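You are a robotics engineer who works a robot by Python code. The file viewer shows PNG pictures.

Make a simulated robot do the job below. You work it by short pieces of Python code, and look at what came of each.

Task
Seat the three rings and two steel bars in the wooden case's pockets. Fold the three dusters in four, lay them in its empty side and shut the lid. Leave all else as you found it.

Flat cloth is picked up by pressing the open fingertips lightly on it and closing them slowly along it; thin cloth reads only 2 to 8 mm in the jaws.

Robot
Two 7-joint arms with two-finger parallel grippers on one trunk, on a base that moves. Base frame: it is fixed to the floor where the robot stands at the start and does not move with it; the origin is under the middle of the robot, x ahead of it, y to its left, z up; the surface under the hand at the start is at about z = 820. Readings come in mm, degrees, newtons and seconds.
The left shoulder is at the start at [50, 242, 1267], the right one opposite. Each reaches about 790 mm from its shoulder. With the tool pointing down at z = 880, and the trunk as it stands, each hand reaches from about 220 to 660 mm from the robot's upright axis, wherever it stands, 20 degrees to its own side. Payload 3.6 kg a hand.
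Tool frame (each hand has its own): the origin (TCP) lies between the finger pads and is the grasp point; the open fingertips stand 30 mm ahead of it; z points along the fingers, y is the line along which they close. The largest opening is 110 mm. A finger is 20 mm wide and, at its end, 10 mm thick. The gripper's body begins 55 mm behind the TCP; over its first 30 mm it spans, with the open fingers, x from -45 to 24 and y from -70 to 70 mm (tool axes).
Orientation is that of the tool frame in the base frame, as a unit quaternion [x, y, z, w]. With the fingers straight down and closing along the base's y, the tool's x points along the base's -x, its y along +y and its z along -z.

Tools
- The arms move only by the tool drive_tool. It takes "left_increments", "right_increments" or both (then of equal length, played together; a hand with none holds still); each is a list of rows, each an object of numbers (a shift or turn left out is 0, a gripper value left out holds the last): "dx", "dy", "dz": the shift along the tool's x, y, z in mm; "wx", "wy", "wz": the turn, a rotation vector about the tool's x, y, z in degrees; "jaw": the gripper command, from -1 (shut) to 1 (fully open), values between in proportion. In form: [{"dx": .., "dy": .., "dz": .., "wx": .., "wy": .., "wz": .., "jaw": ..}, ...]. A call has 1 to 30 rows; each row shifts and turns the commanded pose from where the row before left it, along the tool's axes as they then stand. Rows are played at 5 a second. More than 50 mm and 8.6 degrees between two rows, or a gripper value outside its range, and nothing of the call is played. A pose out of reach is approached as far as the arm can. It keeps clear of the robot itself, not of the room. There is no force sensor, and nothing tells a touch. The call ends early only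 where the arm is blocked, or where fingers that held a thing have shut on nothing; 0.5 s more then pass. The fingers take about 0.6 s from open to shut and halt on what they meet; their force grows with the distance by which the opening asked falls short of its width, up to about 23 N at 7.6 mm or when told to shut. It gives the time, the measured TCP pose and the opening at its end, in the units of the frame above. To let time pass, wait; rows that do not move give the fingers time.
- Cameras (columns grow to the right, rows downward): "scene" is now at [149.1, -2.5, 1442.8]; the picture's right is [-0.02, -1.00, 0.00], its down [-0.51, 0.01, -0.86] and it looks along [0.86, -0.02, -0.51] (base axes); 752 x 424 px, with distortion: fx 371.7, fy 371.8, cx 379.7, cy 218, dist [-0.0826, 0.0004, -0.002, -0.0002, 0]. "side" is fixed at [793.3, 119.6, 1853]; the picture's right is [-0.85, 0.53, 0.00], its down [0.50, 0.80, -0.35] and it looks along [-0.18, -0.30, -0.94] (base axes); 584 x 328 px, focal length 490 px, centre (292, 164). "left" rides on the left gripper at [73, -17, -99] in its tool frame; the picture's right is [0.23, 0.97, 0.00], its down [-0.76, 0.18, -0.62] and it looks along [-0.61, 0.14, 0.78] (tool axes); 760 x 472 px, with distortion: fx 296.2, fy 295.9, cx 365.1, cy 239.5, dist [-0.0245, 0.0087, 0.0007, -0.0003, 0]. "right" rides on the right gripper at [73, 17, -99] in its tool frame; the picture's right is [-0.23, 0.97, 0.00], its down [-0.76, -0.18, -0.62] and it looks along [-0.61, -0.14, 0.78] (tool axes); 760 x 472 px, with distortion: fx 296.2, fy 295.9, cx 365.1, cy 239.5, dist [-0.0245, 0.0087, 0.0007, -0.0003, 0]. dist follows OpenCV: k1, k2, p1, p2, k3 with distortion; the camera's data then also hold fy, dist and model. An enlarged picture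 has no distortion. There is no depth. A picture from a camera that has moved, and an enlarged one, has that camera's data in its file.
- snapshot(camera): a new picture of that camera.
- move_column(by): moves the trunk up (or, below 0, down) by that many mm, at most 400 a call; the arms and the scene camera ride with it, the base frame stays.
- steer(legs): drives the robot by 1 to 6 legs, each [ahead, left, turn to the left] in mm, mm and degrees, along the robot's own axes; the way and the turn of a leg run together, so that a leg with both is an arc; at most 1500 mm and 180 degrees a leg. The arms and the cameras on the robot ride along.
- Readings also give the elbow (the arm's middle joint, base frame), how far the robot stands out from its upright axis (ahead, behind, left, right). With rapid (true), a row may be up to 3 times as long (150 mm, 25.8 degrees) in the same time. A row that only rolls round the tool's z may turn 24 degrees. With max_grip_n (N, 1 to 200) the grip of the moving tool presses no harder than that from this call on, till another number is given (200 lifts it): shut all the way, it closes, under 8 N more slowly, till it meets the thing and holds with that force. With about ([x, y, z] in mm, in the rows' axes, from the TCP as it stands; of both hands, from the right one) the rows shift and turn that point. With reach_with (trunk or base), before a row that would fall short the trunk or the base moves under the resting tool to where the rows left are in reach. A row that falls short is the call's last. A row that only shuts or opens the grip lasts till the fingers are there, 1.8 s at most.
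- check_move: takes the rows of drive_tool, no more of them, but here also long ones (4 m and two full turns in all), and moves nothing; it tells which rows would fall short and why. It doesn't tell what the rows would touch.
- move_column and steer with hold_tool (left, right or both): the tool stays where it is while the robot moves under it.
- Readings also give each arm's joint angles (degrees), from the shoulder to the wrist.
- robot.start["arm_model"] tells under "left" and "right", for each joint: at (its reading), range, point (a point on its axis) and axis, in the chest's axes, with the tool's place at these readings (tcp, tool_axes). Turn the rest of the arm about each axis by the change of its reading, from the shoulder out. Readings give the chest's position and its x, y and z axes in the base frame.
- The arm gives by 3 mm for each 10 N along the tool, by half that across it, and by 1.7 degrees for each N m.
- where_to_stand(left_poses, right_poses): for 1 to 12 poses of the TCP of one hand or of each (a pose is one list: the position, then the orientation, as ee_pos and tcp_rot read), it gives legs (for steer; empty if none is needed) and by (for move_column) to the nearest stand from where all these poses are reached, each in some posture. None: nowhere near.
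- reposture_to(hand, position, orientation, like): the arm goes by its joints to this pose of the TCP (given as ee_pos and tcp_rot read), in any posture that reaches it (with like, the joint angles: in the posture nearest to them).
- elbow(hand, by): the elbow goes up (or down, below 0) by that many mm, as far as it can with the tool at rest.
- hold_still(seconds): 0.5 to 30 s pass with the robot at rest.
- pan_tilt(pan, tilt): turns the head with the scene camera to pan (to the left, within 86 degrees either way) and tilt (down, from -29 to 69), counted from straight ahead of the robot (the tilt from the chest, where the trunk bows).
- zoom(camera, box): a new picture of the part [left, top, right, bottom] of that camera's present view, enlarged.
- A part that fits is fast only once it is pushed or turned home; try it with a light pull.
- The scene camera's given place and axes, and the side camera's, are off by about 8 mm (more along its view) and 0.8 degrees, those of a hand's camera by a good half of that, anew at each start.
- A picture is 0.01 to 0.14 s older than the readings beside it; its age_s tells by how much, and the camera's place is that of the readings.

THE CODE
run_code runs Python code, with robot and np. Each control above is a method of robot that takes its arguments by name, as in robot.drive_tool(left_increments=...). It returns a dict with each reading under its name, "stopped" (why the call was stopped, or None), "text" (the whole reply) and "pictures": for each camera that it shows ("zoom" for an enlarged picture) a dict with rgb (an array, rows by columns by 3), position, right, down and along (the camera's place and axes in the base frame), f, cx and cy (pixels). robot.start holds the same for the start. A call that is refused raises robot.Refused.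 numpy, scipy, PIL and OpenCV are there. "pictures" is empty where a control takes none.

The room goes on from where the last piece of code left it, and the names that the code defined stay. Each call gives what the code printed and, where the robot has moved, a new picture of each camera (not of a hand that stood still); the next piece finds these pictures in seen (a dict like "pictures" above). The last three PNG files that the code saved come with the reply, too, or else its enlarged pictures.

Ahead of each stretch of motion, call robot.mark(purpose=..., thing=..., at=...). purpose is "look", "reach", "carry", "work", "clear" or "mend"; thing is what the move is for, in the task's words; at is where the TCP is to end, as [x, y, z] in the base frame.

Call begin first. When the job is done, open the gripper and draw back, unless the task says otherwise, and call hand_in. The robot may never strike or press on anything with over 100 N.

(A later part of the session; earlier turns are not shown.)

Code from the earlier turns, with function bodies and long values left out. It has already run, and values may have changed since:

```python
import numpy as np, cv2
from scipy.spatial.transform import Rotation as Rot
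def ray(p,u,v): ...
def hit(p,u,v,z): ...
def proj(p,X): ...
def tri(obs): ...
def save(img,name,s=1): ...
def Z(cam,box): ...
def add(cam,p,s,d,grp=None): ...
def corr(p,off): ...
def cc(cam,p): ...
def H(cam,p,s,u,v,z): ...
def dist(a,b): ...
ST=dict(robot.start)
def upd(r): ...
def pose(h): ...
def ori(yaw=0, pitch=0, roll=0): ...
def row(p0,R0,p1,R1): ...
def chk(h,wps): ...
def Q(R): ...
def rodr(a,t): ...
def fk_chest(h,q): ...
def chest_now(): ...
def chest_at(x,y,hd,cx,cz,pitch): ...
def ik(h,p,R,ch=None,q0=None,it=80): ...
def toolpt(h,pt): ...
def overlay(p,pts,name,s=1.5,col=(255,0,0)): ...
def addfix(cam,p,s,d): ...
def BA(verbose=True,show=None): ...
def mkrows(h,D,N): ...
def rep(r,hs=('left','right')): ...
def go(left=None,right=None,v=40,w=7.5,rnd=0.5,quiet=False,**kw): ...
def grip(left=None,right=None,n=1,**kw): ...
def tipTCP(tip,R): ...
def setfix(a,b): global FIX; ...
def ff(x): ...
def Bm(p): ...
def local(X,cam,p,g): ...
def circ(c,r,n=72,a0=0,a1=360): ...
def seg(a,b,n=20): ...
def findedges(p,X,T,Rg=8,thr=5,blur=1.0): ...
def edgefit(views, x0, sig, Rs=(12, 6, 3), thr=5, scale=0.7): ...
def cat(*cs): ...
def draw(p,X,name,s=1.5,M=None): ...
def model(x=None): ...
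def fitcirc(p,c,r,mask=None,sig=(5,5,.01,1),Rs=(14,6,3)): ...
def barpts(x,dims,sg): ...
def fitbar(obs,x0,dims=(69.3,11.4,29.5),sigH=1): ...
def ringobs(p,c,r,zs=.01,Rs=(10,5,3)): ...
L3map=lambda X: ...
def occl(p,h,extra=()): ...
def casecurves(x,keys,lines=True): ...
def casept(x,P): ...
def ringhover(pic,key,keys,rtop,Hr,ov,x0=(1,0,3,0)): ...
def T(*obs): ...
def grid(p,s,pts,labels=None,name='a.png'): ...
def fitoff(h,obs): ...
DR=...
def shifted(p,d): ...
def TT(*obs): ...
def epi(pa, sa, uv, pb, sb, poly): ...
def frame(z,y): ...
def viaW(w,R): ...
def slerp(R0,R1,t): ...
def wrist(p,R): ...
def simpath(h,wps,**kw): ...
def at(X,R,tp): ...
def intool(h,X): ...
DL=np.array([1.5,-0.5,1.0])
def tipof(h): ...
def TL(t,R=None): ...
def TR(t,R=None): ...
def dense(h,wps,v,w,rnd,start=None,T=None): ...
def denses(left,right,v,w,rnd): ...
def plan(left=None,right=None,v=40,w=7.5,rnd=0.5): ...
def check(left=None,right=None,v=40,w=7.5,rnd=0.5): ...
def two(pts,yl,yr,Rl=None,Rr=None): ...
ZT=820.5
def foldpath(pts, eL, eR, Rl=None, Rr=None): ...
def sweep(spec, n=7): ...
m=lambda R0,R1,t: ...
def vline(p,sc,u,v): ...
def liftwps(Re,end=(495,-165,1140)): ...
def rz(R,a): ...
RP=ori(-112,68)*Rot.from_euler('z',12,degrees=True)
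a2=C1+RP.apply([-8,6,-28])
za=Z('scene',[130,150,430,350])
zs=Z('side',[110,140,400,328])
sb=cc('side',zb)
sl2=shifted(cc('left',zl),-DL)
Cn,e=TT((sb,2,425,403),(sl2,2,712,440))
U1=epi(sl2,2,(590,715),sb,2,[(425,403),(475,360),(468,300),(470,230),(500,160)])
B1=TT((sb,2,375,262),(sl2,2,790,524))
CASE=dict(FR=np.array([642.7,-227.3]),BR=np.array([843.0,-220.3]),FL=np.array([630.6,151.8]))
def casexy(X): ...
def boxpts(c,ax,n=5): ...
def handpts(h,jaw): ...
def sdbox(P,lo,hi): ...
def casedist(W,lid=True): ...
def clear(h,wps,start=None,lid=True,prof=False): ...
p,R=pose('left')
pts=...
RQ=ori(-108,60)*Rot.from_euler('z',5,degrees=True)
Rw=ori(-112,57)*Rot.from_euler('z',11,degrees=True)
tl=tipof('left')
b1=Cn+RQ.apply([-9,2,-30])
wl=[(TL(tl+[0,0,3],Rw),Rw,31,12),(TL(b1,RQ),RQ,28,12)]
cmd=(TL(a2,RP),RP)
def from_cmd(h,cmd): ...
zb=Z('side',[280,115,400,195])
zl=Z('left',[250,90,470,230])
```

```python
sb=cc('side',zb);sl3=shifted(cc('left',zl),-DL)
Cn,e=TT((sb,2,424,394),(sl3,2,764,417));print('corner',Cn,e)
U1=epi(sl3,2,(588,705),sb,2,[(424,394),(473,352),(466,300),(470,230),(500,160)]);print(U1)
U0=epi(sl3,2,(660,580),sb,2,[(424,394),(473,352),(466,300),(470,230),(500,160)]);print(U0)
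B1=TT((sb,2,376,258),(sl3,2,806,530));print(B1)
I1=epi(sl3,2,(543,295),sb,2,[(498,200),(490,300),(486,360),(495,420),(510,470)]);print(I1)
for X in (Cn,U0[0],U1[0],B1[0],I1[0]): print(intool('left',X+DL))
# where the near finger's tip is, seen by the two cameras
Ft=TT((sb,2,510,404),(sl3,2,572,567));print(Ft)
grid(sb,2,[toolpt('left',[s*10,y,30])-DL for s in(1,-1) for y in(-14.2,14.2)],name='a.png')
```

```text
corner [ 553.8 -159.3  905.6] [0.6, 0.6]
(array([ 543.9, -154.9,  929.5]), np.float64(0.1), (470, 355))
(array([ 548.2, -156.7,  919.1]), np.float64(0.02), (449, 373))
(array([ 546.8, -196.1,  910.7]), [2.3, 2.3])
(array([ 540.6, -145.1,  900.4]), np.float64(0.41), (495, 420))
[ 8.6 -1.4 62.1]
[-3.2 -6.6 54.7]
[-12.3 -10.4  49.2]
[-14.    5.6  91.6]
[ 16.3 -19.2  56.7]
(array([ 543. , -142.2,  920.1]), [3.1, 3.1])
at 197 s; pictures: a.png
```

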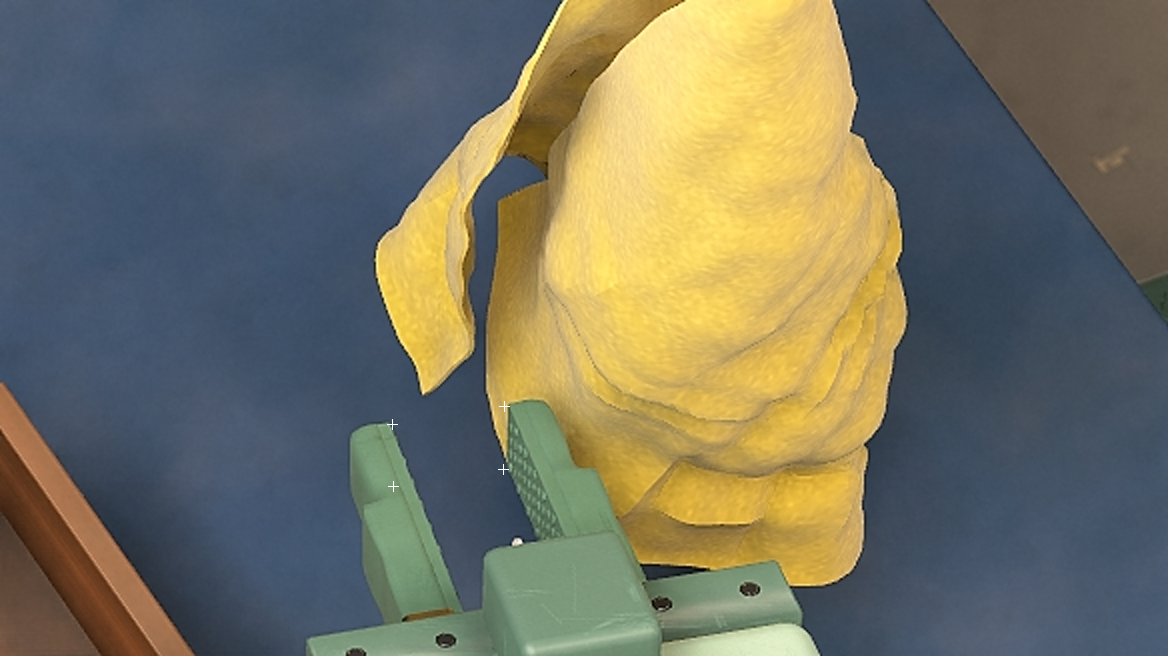

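```python
p,R=pose('left')
wl=[(p+R.apply([0,-0.7,49]),R,28,11)]
if clear('left',wl)>6:
    robot.mark(purpose='reach',thing='yellow duster (second corner)',at=[float(x) for x in wl[-1][0]])
    go(left=wl)
    zl0=Z('left',[250,90,470,230]); save(zl0['rgb'],'c.png',2)
    zb0=Z('side',[280,115,400,195]); save(zb0['rgb'],'b.png',2)
```

```text
left clearance [case, table] {'cam': [12.4, 60.3], 'body': [27.1, 101.2], 'wrist': [49.6, 123.7], 'fingers': [51.0, 73.6]}
t=198.5 stopped=None
 left [ 557.8 -153.2  920.4] zaxis [-0.272, -0.824, -0.496] yaxis [0.932, -0.354, 0.078] w=28.5 q=[90, 12, -76, 84, 131, -61, -38] el=[490, 265, 983]
at 199 s; pictures: scene, left, side, c.png, b.png
```

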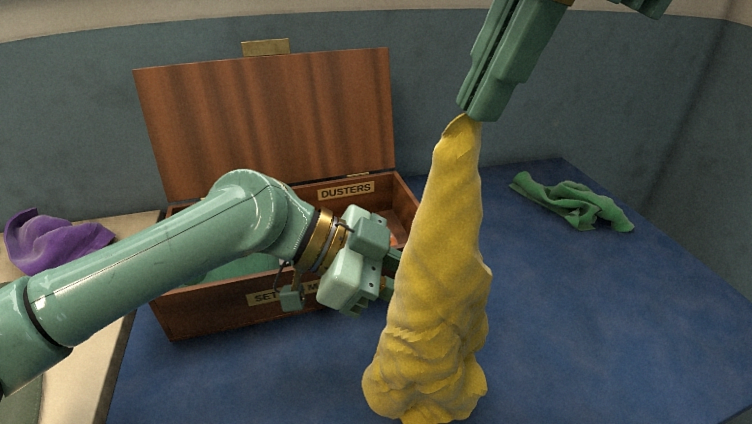

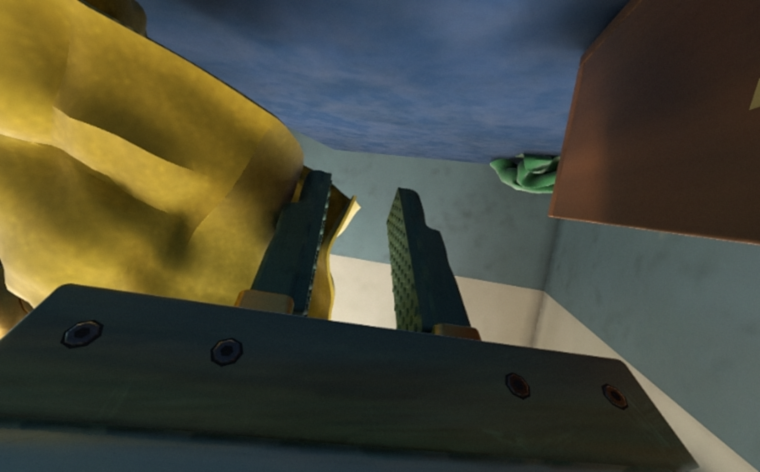

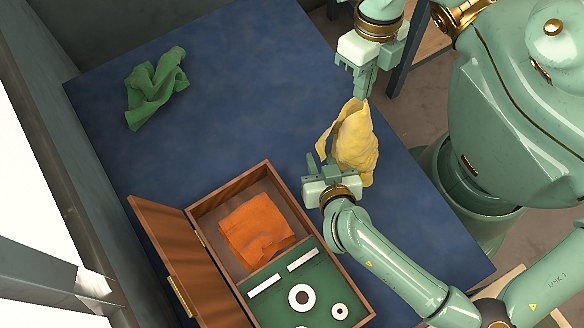

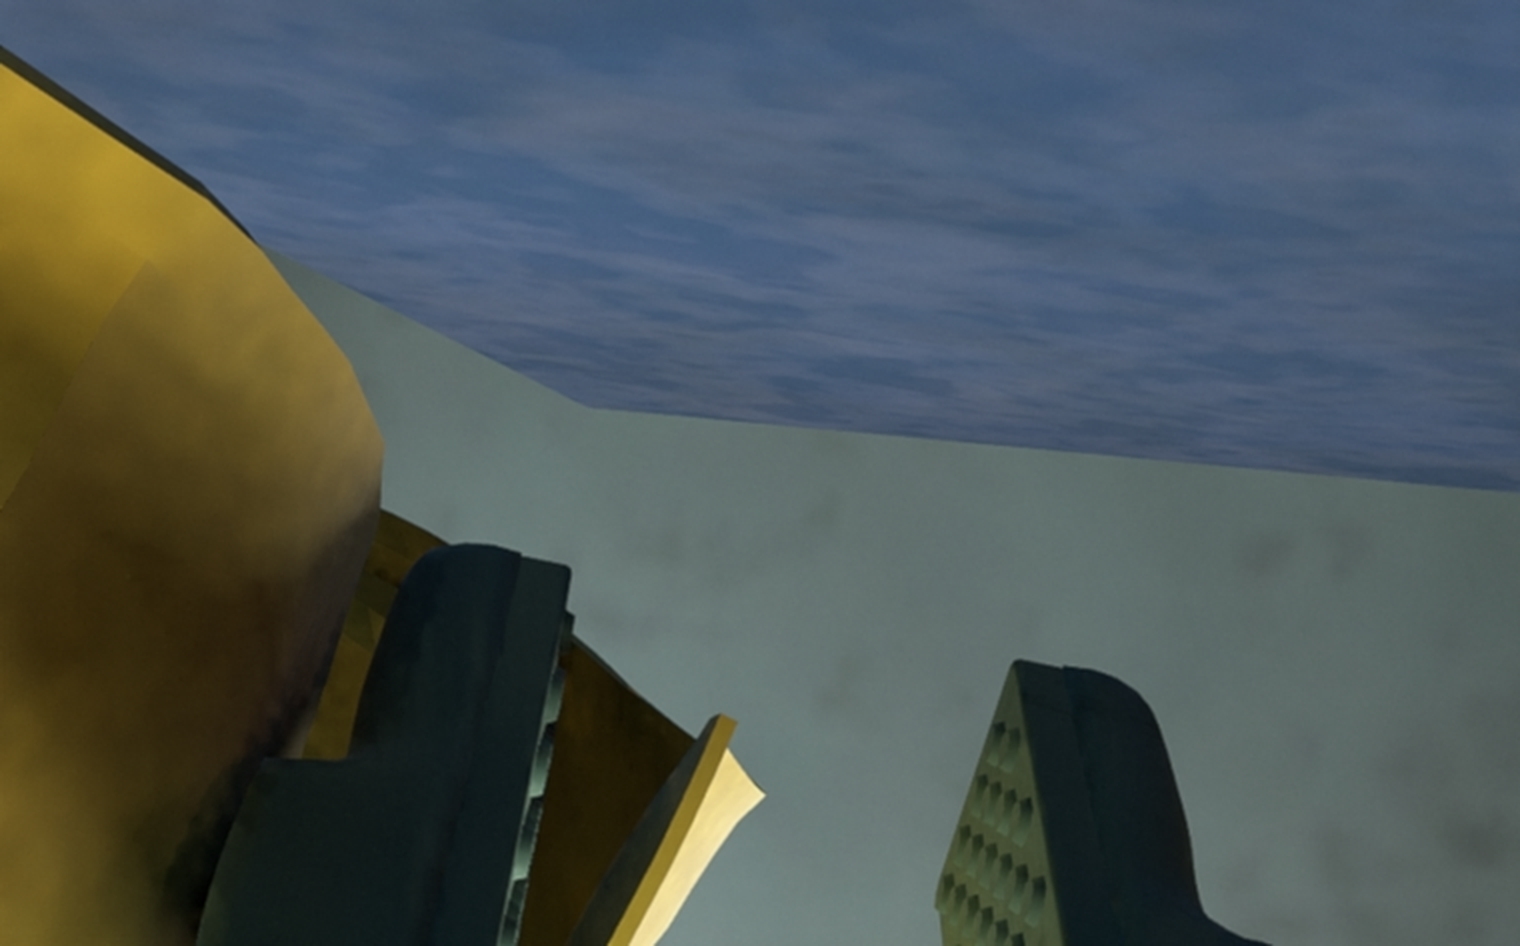

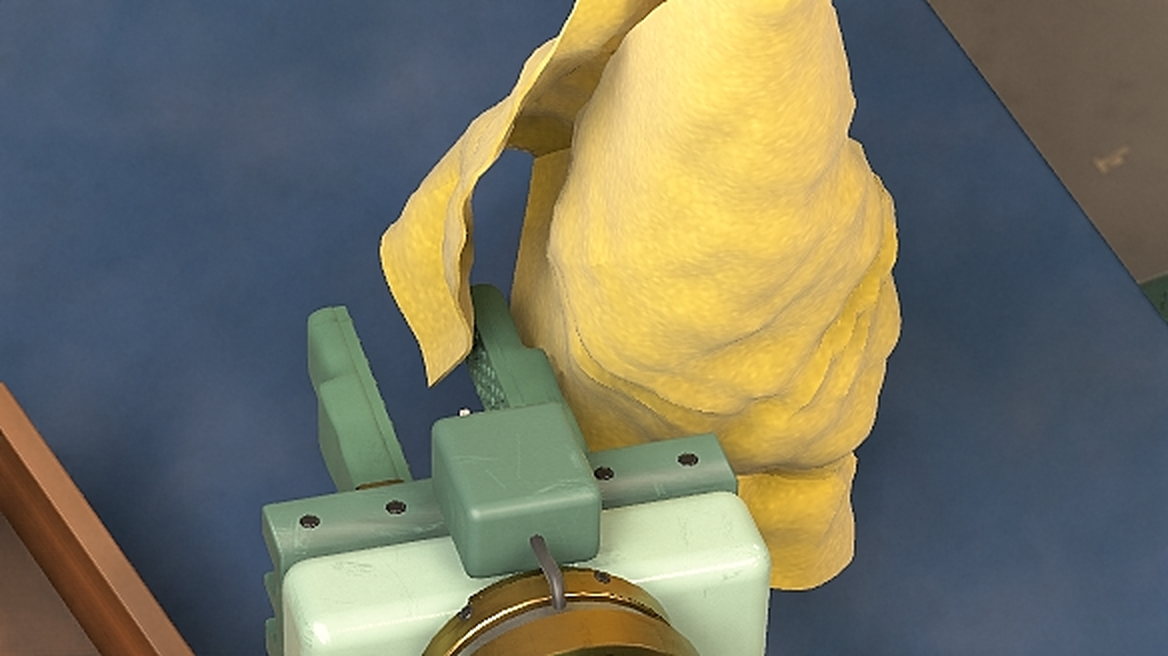

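```python
Cn,e=TT((cc('side',zb0),2,430,386),(shifted(cc('left',zl0),-DL),2,728,717));CT=intool('left',Cn+DL);print(Cn,e,CT)
grip(left=0,n=3)
zl=Z('left',[250,90,470,230]); save(zl['rgb'],'a.png',2)
print(tipof('left'),tipof('right'),np.linalg.norm(tipof('left')-tipof('right')))
```

```text
[ 550.9 -160.7  904.4] [0.4, 0.4] [ 8.1 -3.4 15.5]
grip None 1.9 1.9
[ 548.1 -177.3  904.6] [ 493.5 -157.7 1143.2] 245.5605425077924
at 205 s; pictures: scene, left, side, a.png
```

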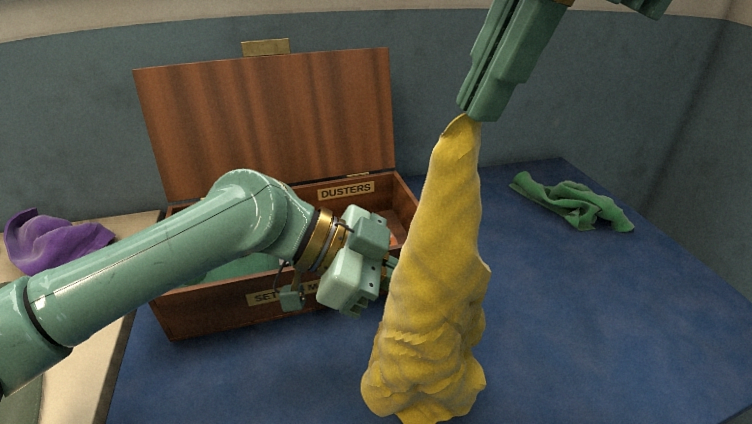

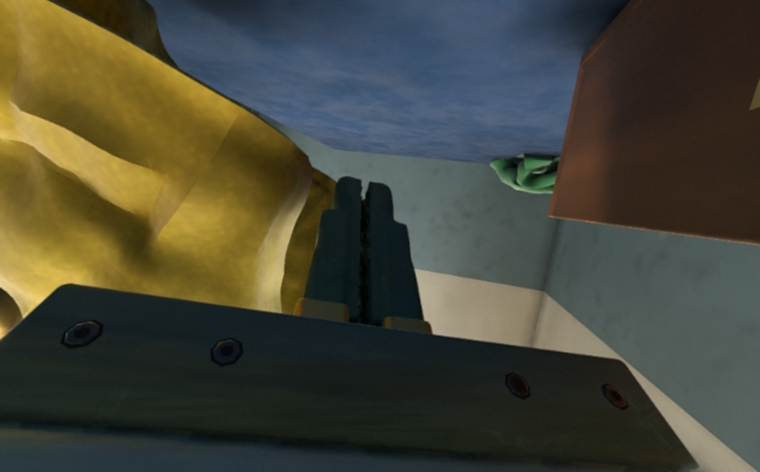

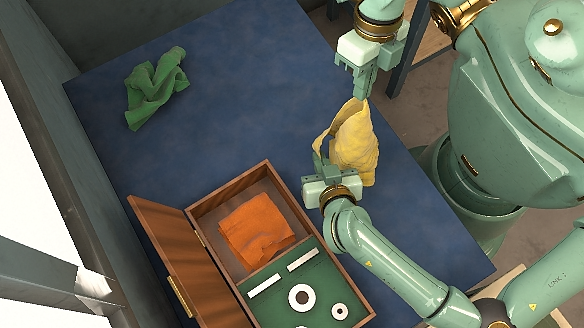

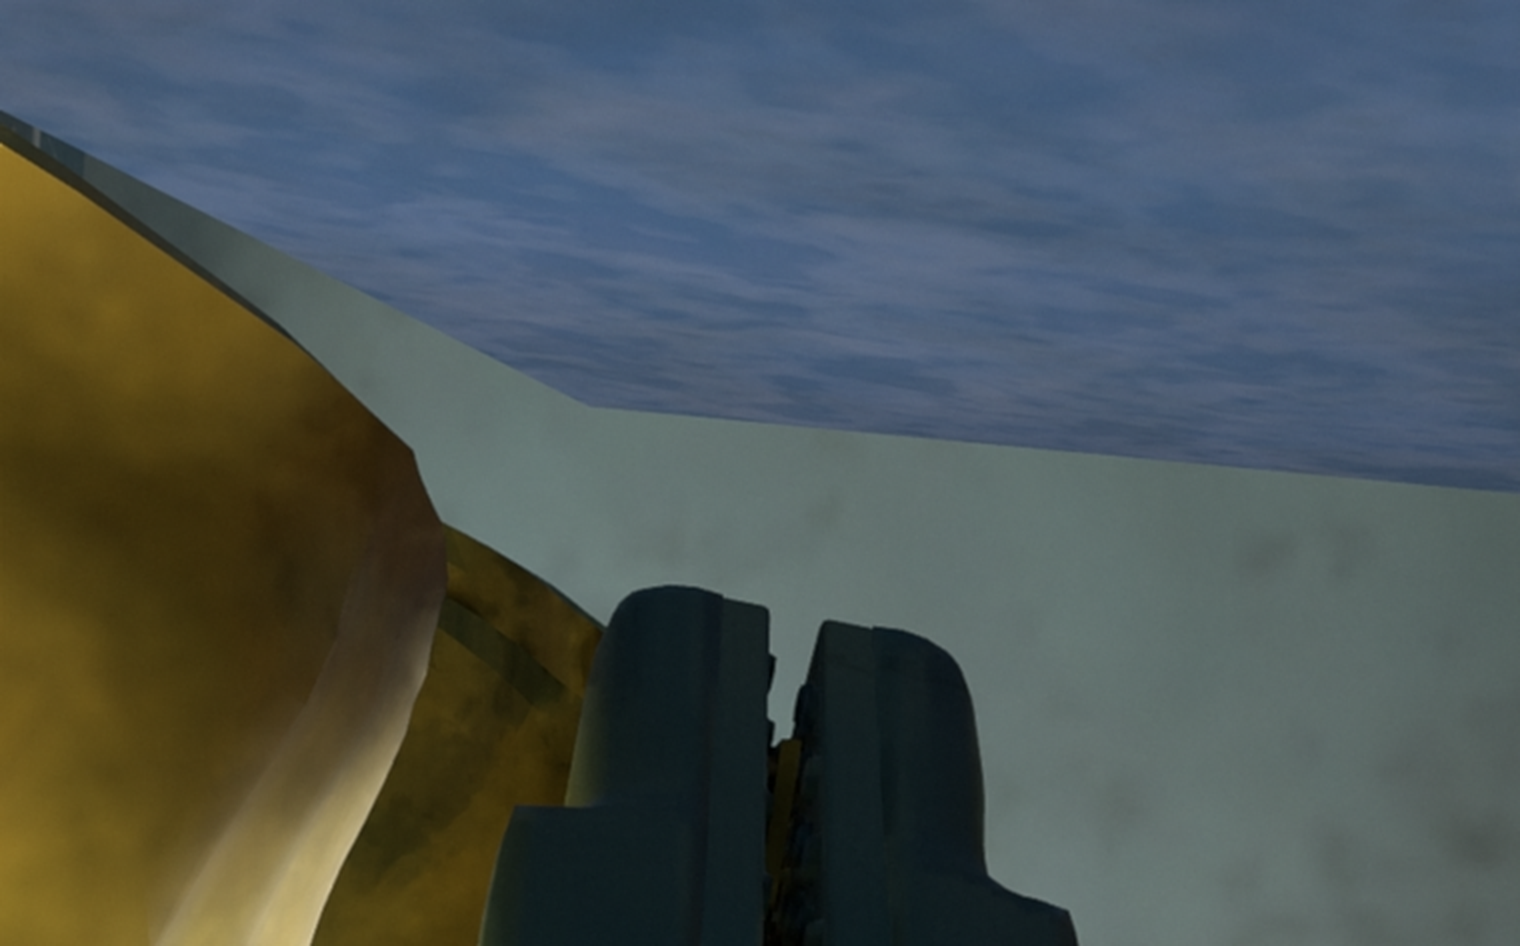

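```python
FL2=ori(-90,6);FR2=ori(-90,-15)
def spread(endL,endR,Rle,Rre,dmid=222,n=6,long_way=True):
    tl,tr=tipof('left'),tipof('right');Rl0=pose('left')[1];Rr0=pose('right')[1]
    o=tl-tr;a0=np.arctan2(o[2],o[1]);
    if a0>0:a0-=2*np.pi
    wl=[];wr=[]
    # right hand: swing of the finger axis plus a roll about it
    z0=Rr0.apply([0,0,1]);z1=Rre.apply([0,0,1]);ax=np.cross(z0,z1);S=Rot.from_rotvec(ax/np.linalg.norm(ax)*np.arccos(z0@z1))
    roll=np.degrees(((S*Rr0).inv()*Rre).as_rotvec()[2])
    if long_way and roll>60: roll-=360
    print('roll',roll)
    for s in np.linspace(0,1,n+1)[1:]:
        r=tr+(np.array(endR)-tr)*np.array([s*s,s,s*s]);a=a0*(1-s)
        d=dmid if s<1 else np.linalg.norm(np.array(endL)-endR);ox=o[0]*(1-s);h=np.sqrt(d*d-ox*ox)
        l=r+[ox,h*np.cos(a),h*np.sin(a)]
        Rr=Rot.from_rotvec(S.as_rotvec()*s)*rz(Rr0,roll*min(1,s*1.1));Rl=slerp(Rl0,Rle,s)
        wl.append((TL(l,Rl),Rl,0));wr.append((TR(r,Rr),Rr,0));print(l.round(),r.round())
    return wl,wr
wl,wr=spread([580,45,1105],[580,-180,1105],FL2,FR2)
simpath('left',wl);simpath('right',wr);clear('left',wl);clear('right',wr);check(left=wl,right=wr,w=8)
for h,w_,w2 in zip(('left','right'),(wl,wr),two([(583,1090),(562,1062),(508,1045),(410,950)],52,-185,FL2,FR2)):
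    simpath(h,w_+w2);e=[(TL if h=='left' else TR)([555,40 if h=='left' else -196,831],Rot.from_euler('y',10,degrees=True)*(FL2 if h=='left' else FR2)),Rot.from_euler('y',10,degrees=True)*(FL2 if h=='left' else FR2)]
    simpath(h,w_+w2+[tuple(e)]);clear(h,w_+w2+[tuple(e)])
```

```text
roll -167.51912233848773
[ 541. -120.  929.] [ 496. -161. 1142.]
[539. -66. 944.] [ 503. -165. 1139.]
[542. -20. 972.] [ 515. -169. 1134.]
[ 550.   16. 1010.] [ 532. -173. 1126.]
[ 563.   37. 1056.] [ 554. -176. 1117.]
[ 580.   45. 1105.] [ 580. -180. 1105.]
left end q [ 139.6   21.5  -91.2   78.7  162.  -120.7   16.8] elbow end [ 441.4  315.7 1228.9] min z 982.0 min x 438.0 max err 18.9
right end q [-28.1 144.   68.4  86.7 -78.5 108.3 -79.2] elbow end [ 359.1 -414.  1247.9] min z 1248.0 min x 270.0 max err 0.0
left clearance [case, table] {'cam': [23.1, 58.5], 'body': [26.1, 100.4], 'wrist': [48.0, 122.2], 'fingers': [61.3, 74.7]}
right clearance [case, table] {'cam': [304.4, 413.3], 'body': [268.3, 353.5], 'wrist': [307.4, 418.5], 'fingers': [204.0, 281.9]}
24 rows: left hand would fall short: row 23 (row 23: joint 5 at its end (1 is at the shoulder); short by 3.0 mm and 1.0 degrees; another posture of the arm reaches the last pose; with reach_with the robot looks for a place from which the rows are in reach)
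left end q [ 119.6   29.5  -79.   132.3  143.7 -108.1   51.4] elbow end [ 468.2  356.3 1135.5] min z 982.0 min x 440.0 max err 2.4
left end q [ 102.1   24.8  -87.8   96.6  131.8 -106.7   18.1] elbow end [ 486.2  331.  1044. ] min z 982.0 min x 443.0 max err 1.0
left clearance [case, table] {'cam': [23.1, 58.5], 'body': [7.8, 81.5], 'wrist': [48.0, 122.2], 'fingers': [48.7, 7.7]}
right end q [-31.6 119.9  67.7 141.5 -84.8  82.8 -40.8] elbow end [ 300.7 -507.8 1175.1] min z 1175.0 min x 270.0 max err 0.0
right end q [-54.9 136.8  59.3 103.5 -83.   77.  -64.7] elbow end [ 399.5 -449.4 1128.6] min z 1129.0 min x 270.0 max err 0.0
right clearance [case, table] {'cam': [58.6, 138.0], 'body': [16.4, 75.0], 'wrist': [65.4, 140.3], 'fingers': [57.9, 6.2]}
at 205 s; pictures: scene, side
```

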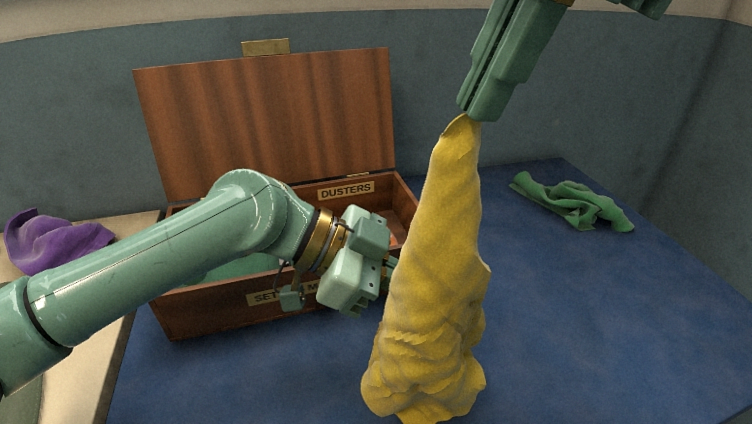

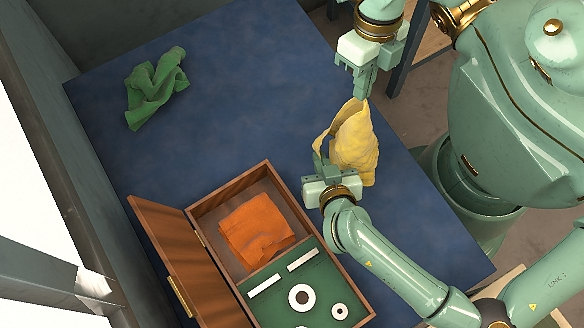

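```python
FL2=ori(-90,10);FR2=ori(-90,-15)
def Gy(a): return Rot.from_euler('y',a,degrees=True)
wl,wr=spread([578,45,1105],[578,-180,1105],Gy(-12)*FL2,Gy(-12)*FR2)
simpath('left',wl);simpath('right',wr);clear('left',wl);clear('right',wr);ok=check(left=wl,right=wr,w=8)
for h,w_,w2 in zip(('left','right'),(wl,wr),two([(581,1090,-12),(560,1062,-12),(506,1045,-10),(408,950,-4)],52,-185,FL2,FR2)):
    simpath(h,w_+w2);F=Gy(7)*(FL2 if h=='left' else FR2);e=((TL if h=='left' else TR)([550,40 if h=='left' else -196,831],F),F)
    simpath(h,w_+w2+[e]);clear(h,w_+w2+[e])
```

```text
roll -170.37838481063545
[ 541. -120.  929.] [ 496. -161. 1142.]
[539. -66. 944.] [ 503. -165. 1139.]
[542. -20. 972.] [ 515. -169. 1134.]
[ 549.   16. 1010.] [ 531. -173. 1126.]
[ 561.   37. 1056.] [ 552. -176. 1117.]
[ 578.   45. 1105.] [ 578. -180. 1105.]
left end q [ 145.5   25.8  -94.9   92.4  151.9 -105.6   12.4] elbow end [ 419.3  338.8 1247.5] min z 982.0 min x 419.0 max err 0.0
right end q [-24.4 138.4  69.1  98.7 -81.1  95.4 -69.2] elbow end [ 334.6 -438.5 1247.4] min z 1247.0 min x 270.0 max err 0.0
left clearance [case, table] {'cam': [23.1, 58.5], 'body': [26.1, 100.4], 'wrist': [48.0, 122.2], 'fingers': [61.3, 74.7]}
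right clearance [case, table] {'cam': [334.5, 413.3], 'body': [278.8, 346.8], 'wrist': [339.4, 412.7], 'fingers': [206.5, 279.9]}
24 rows: every row is in reach
left end q [140.   32.8 -97.5 137.1 135.3 -81.3  36. ] elbow end [ 425.   373.6 1215.1] min z 982.0 min x 412.0 max err 0.0
left end q [ 115.    27.2 -104.2  102.4  129.8  -83.9    7.9] elbow end [ 479.6  344.5 1101.3] min z 982.0 min x 412.0 max err 0.0
left clearance [case, table] {'cam': [23.1, 58.5], 'body': [16.7, 82.5], 'wrist': [48.0, 122.2], 'fingers': [57.9, 7.6]}
right end q [-27.5 120.2  64.6 142.  -85.   80.2 -39.9] elbow end [ 294.  -507.  1184.1] min z 1184.0 min x 270.0 max err 10.3
right end q [-52.4 135.6  56.9 107.7 -83.9  72.4 -61.1] elbow end [ 392.4 -454.7 1136.1] min z 1136.0 min x 270.0 max err 1.4
right clearance [case, table] {'cam': [66.8, 141.0], 'body': [26.1, 76.5], 'wrist': [73.2, 142.4], 'fingers': [67.3, 6.7]}
at 205 s; pictures: scene, side
```

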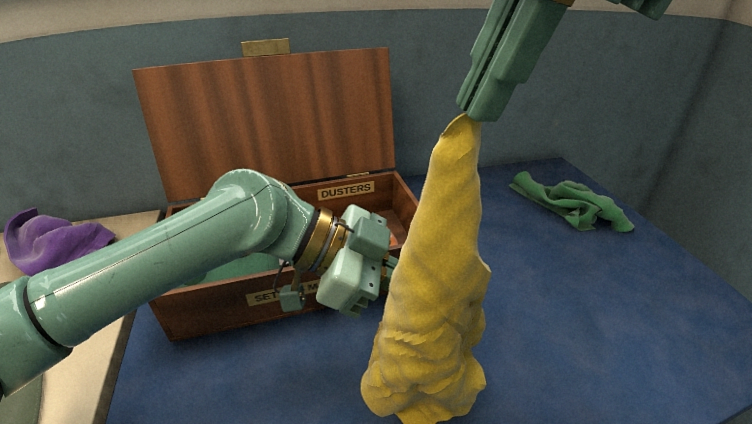

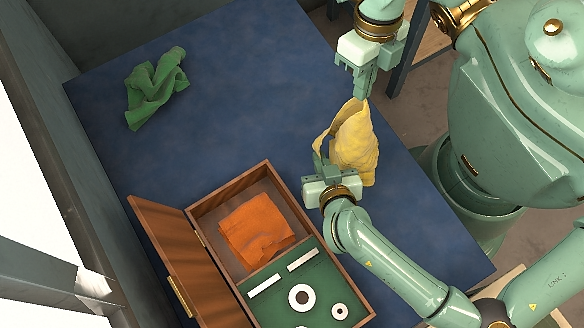

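```python
robot.mark(purpose='work',thing='yellow duster (spread it)',at=[float(x) for x in wl[-1][0]])
go(left=wl,right=wr,w=8)
print(tipof('left'),tipof('right'))
```

```text
t=209.8 stopped=None
 left [ 572.4   48.9 1135.2] zaxis [0.206, -0.173, -0.963] yaxis [0.978, -0.0, 0.209] w=1.9 q=[145, 26, -94, 93, 152, -106, 13] el=[421, 338, 1247]
 right [ 567.1 -185.1 1129.4] zaxis [0.202, 0.26, -0.944] yaxis [0.978, -0.008, 0.208] w=1.9 q=[-25, 138, 69, 99, -81, 95, -69] el=[333, -440, 1247]
[ 577.1   44.2 1105.3] [ 577.6 -180.8 1105. ]
at 210 s; pictures: scene, right, left, side
```

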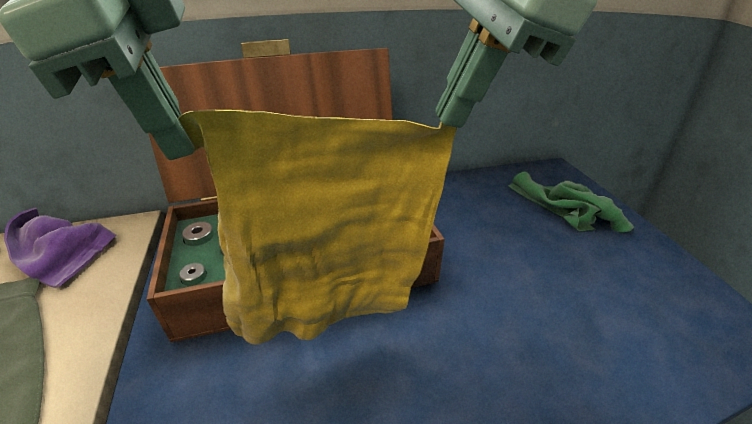

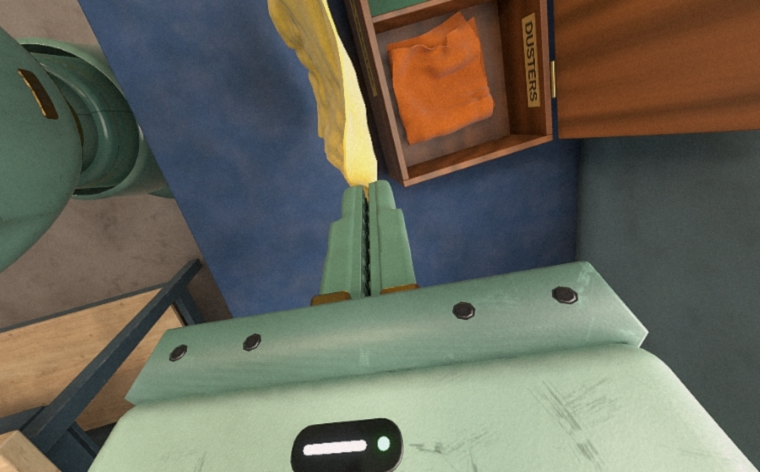

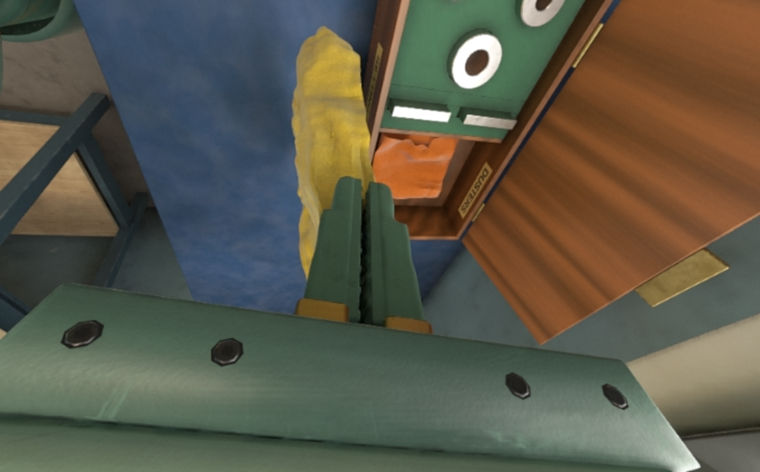

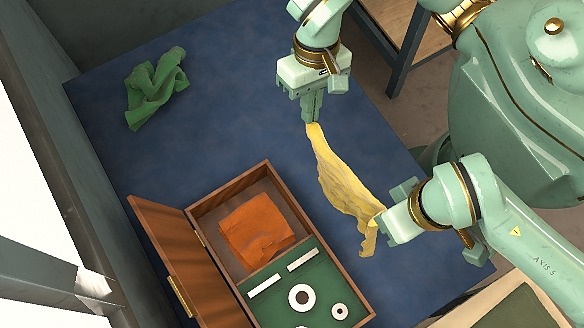

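```python
za=Z('scene',[120,90,580,350]); za=Z('scene',[120,90,580,350]); save(za['rgb'],'a.png',2)
zb=Z('side',[230,110,510,270]); save(zb['rgb'],'b.png',2)
zl=Z('left',[170,10,520,230]); save(zl['rgb'],'c.png',2)
```

```text
at 212 s; pictures: a.png, b.png, c.png
```

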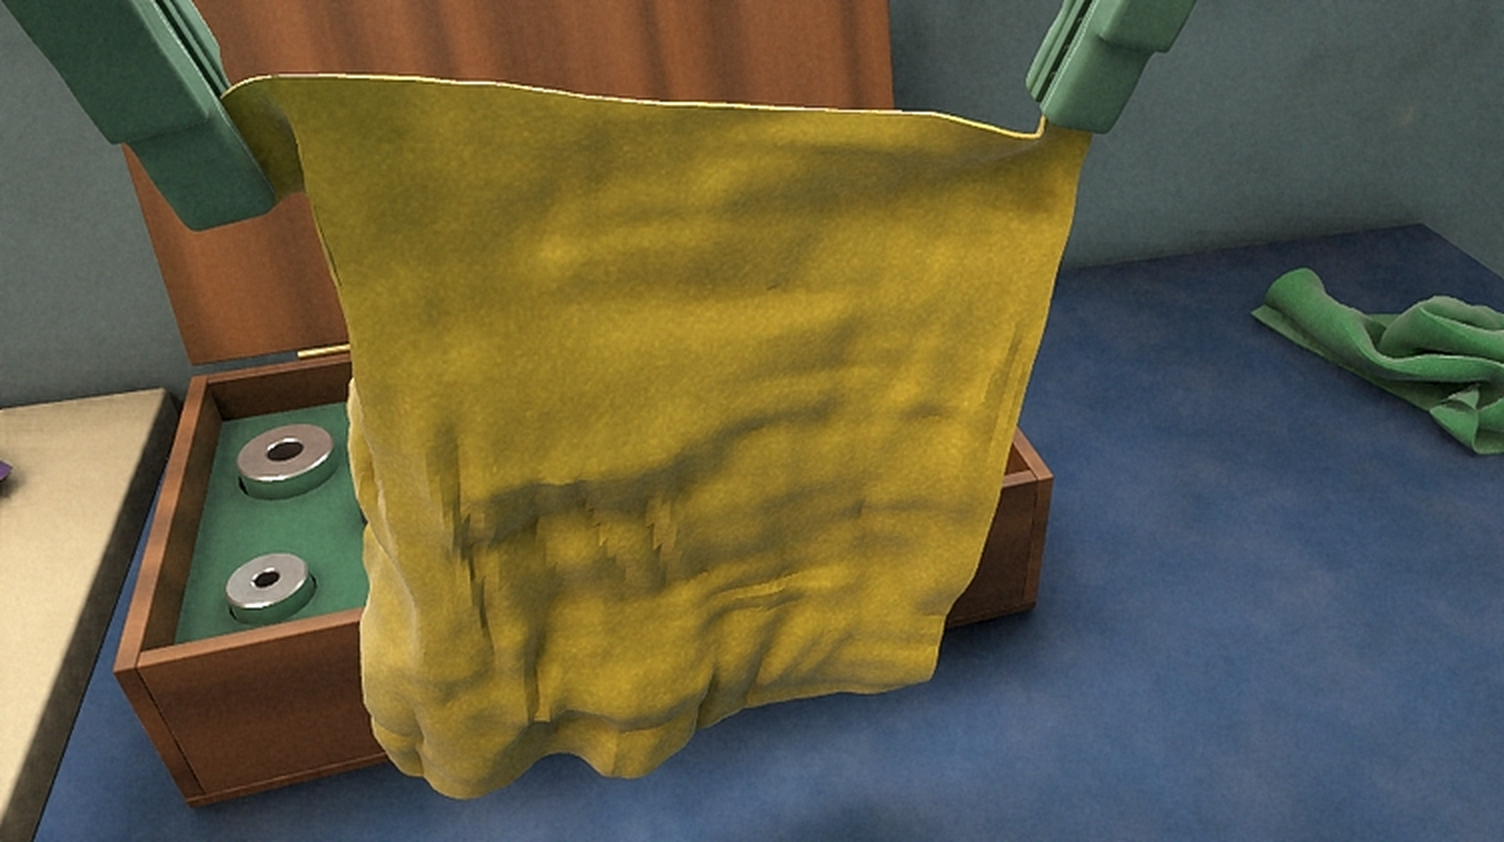

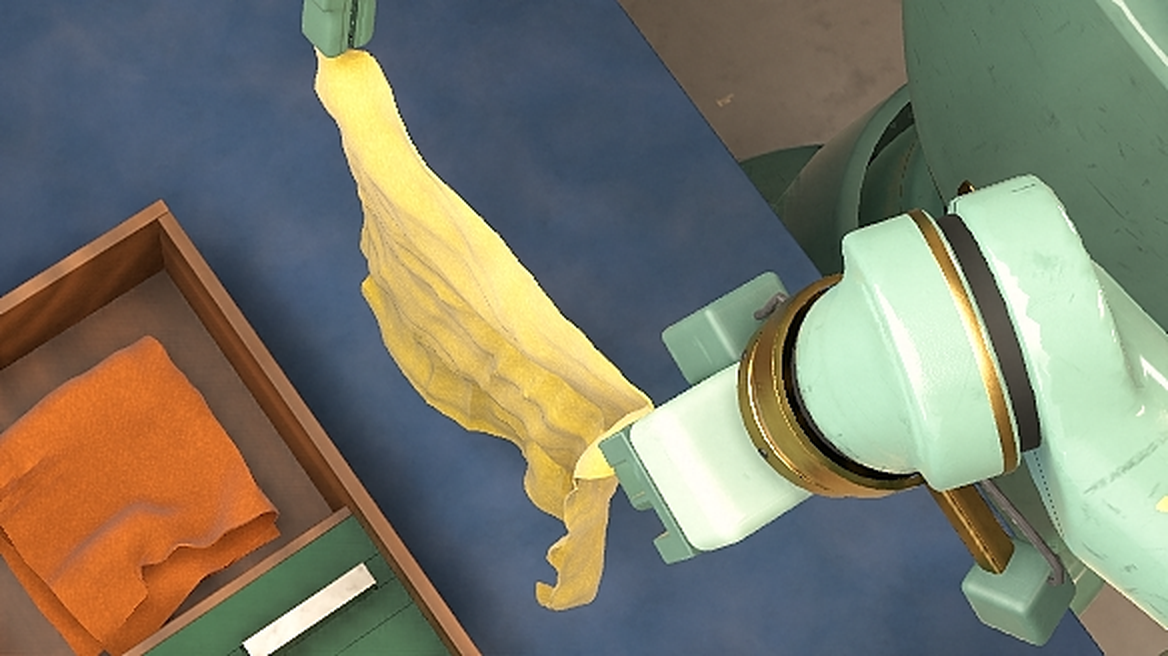

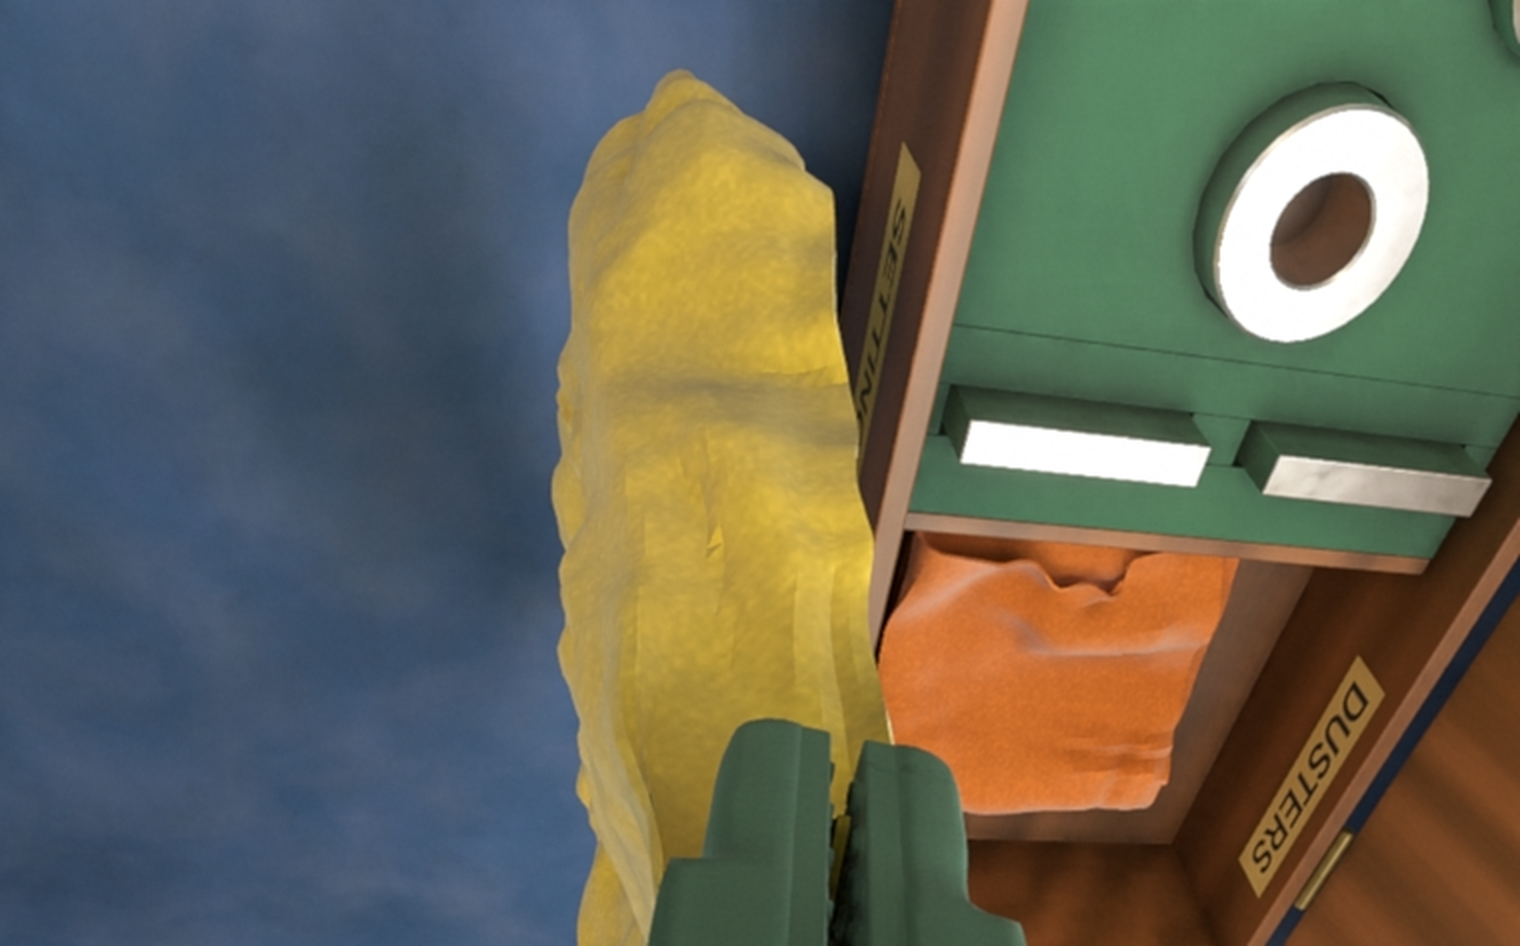

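```python
sa=cc('scene',za);sb=cc('side',zb)
poly=[(350,50),(372,55),(395,100),(410,145),(430,170),(490,225),(560,310),(650,405),(610,430)]
E=[]
for uv in [(275,75),(370,76),(495,84),(600,97),(760,106),(935,113),(990,128),(1035,135)]:
    r_=epi(sa,2,uv,sb,2,poly);print(uv,r_);E.append(r_[0])
eL=toolpt('left',[-10,0,5])-DL;eR=toolpt('right',[10,0,28])-DR
E=np.array([eL]+E+[eR]);print(eL,eR,'len',np.linalg.norm(np.diff(E,axis=0),axis=1).sum(),'chord',np.linalg.norm(eL-eR))
print('BR corner',TT((sa,2,932,681),(sb,2,362,287)))
print('BL corner',TT((shifted(cc('left',zl),-DL),2,833,192),(sb,2,538,585)))
for yaw,pi,g in [(-90,0,-20),(-90,-10,-25),(-80,-10,-15),(-80,-20,-20),(-75,-15,-15),(-75,-25,-20)]:
    F=Gy(g)*ori(yaw,pi);print(yaw,pi,g,end=' ');simpath('left',[(TL([578,60,1095],F),F)])
    F2=Gy(-4)*ori(yaw,pi);print('   ',end='');simpath('left',[(TL([578,60,1095],F),F),(TL([506,60,1045],F),F),(TL([410,60,950],F2),F2)])
```

```text
(275, 75) (array([ 568.3,   25.4, 1138.6]), np.float64(0.03), (649, 406))
(370, 76) (array([ 569.7,    5.5, 1136. ]), np.float64(0.08), (613, 366))
(495, 84) (array([ 572. ,  -22.1, 1130.7]), np.float64(0.21), (565, 315))
(600, 97) (array([ 572.2,  -46.5, 1125. ]), np.float64(0.22), (527, 270))
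(760, 106) (array([ 575.2,  -87.9, 1117.4]), np.float64(0.22), (459, 197))
(935, 113) (array([ 572.8, -136.7, 1111.5]), np.float64(0.05), (397, 105))
(990, 128) (array([ 569.1, -152. , 1107. ]), np.float64(0.05), (383, 77))
(1035, 135) (array([ 567.8, -165.3, 1104. ]), np.float64(0.01), (368, 54))
[ 571.6   38.7 1131.1] [ 576.7 -171.7 1109.4] len 222.6252966182448 chord 211.5506126658467
BR corner (array([ 573.7, -145.2,  870. ]), [2.7, 2.7])
BL corner (array([601.6,  46.6, 936.2]), [6.3, 6.3])
-90 0 -20 left end q [ 148.8   24.1  -98.2   98.8  145.3 -108.1   19.4] elbow end [ 410.4  330.4 1263. ] min z 1246.0 min x 410.0 max err 0.0
   left end q [142.8  25.9 -99.8 132.8 142.2 -89.   38.9] elbow end [ 427.8  339.6 1236.3] min z 1236.0 min x 402.0 max err 0.0
-90 -10 -25 left end q [ 153.3   17.6 -103.3   98.8  145.  -112.1   25.6] elbow end [ 400.9  297.3 1284.9] min z 1246.0 min x 401.0 max err 0.0
   left end q [ 146.4   17.3 -103.2  127.6  149.2  -94.7   40.7] elbow end [ 426.2  294.5 1258.1] min z 1246.0 min x 391.0 max err 0.0
-80 -10 -15 left end q [ 153.    14.7 -106.8   88.   158.1 -116.3   27.9] elbow end [ 404.9  282.1 1284.5] min z 1246.0 min x 405.0 max err 0.0
   left end q [ 148.2   17.1 -105.4  126.6  150.6  -92.2   46.9] elbow end [ 420.9  294.1 1264.6] min z 1246.0 min x 396.0 max err 0.0
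-80 -20 -20 left end q [ 156.2    7.9 -111.8   86.3  159.8 -120.5   32.1] elbow end [ 395.1  246.  1297.9] min z 1246.0 min x 395.0 max err 0.0
   left end q [ 150.2    8.8 -108.9  120.4  158.8  -98.7   47. ] elbow end [ 417.6  249.9 1275.7] min z 1246.0 min x 385.0 max err 0.0
-75 -15 -15 left end q [ 149.    12.1 -102.9   84.   162.  -128.    40.6] elbow end [ 419.5  267.  1271.8] min z 1246.0 min x 403.0 max err 0.5
   left end q [ 147.6   13.7 -106.2  122.9  155.4  -97.    52.4] elbow end [ 425.1  275.9 1264. ] min z 1246.0 min x 399.0 max err 0.0
-75 -25 -20 left end q [ 160.8    3.4 -120.9   83.   162.  -115.5   29.6] elbow end [ 378.4  224.1 1311.6] min z 1246.0 min x 378.0 max err 16.6
   left end q [ 140.7    9.2 -103.   116.6  162.  -113.2   62.8] elbow end [ 447.7  250.  1237.3] min z 1237.0 min x 375.0 max err 11.2
at 212 s; pictures: none, as the robot has not moved
```

```python
FL2=ori(-87,-12);FR2=ori(-90,-15)
a,b=Gy(-20)*FL2,Gy(-14)*FR2
wl=[(TL([583,60,1068],a),a,0,12)];wr=[(TR([582,-182,1080],b),b,0,12)]
simpath('left',wl);simpath('right',wr)
if check(left=wl,right=wr,w=5) and clear('left',wl)>10:
    robot.mark(purpose='work',thing='yellow duster (lay its lower half down)',at=[float(x) for x in wl[-1][0]])
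    go(left=wl,right=wr,w=5)
    print(tipof('left'),tipof('right'))
    za=Z('scene',[100,100,580,370]); za=Z('scene',[100,100,580,370]); save(za['rgb'],'a.png',2)
    zb=Z('side',[230,110,510,270]); save(zb['rgb'],'b.png',2)
```

```text
left end q [ 150.6   15.4 -105.9   95.5  147.7 -112.5   26.5] elbow end [ 413.3  285.5 1275.2] min z 1246.0 min x 413.0 max err 0.0
right end q [-26.7 136.1  68.7 103.4 -83.3  89.9 -65.4] elbow end [ 335.3 -448.3 1236.5] min z 1237.0 min x 334.0 max err 0.0
7 rows: every row is in reach
left clearance [case, table] {'cam': [303.8, 358.8], 'body': [243.5, 302.4], 'wrist': [309.2, 369.8], 'fingers': [168.2, 242.3]}
t=214.0 stopped=None
 left [ 575.2   53.1 1097.1] zaxis [0.324, 0.211, -0.922] yaxis [0.939, 0.05, 0.341] w=1.9 q=[151, 15, -106, 95, 148, -113, 27] el=[413, 285, 1276]
 right [ 570.5 -186.1 1104.3] zaxis [0.23, 0.257, -0.939] yaxis [0.971, 0.0, 0.238] w=1.9 q=[-26, 136, 68, 103, -83, 90, -65] el=[335, -447, 1238]
[ 583.4   59.9 1068.4] [ 581.8 -181.9 1080. ]
at 214 s; pictures: scene, right, left, side, a.png, b.png
```

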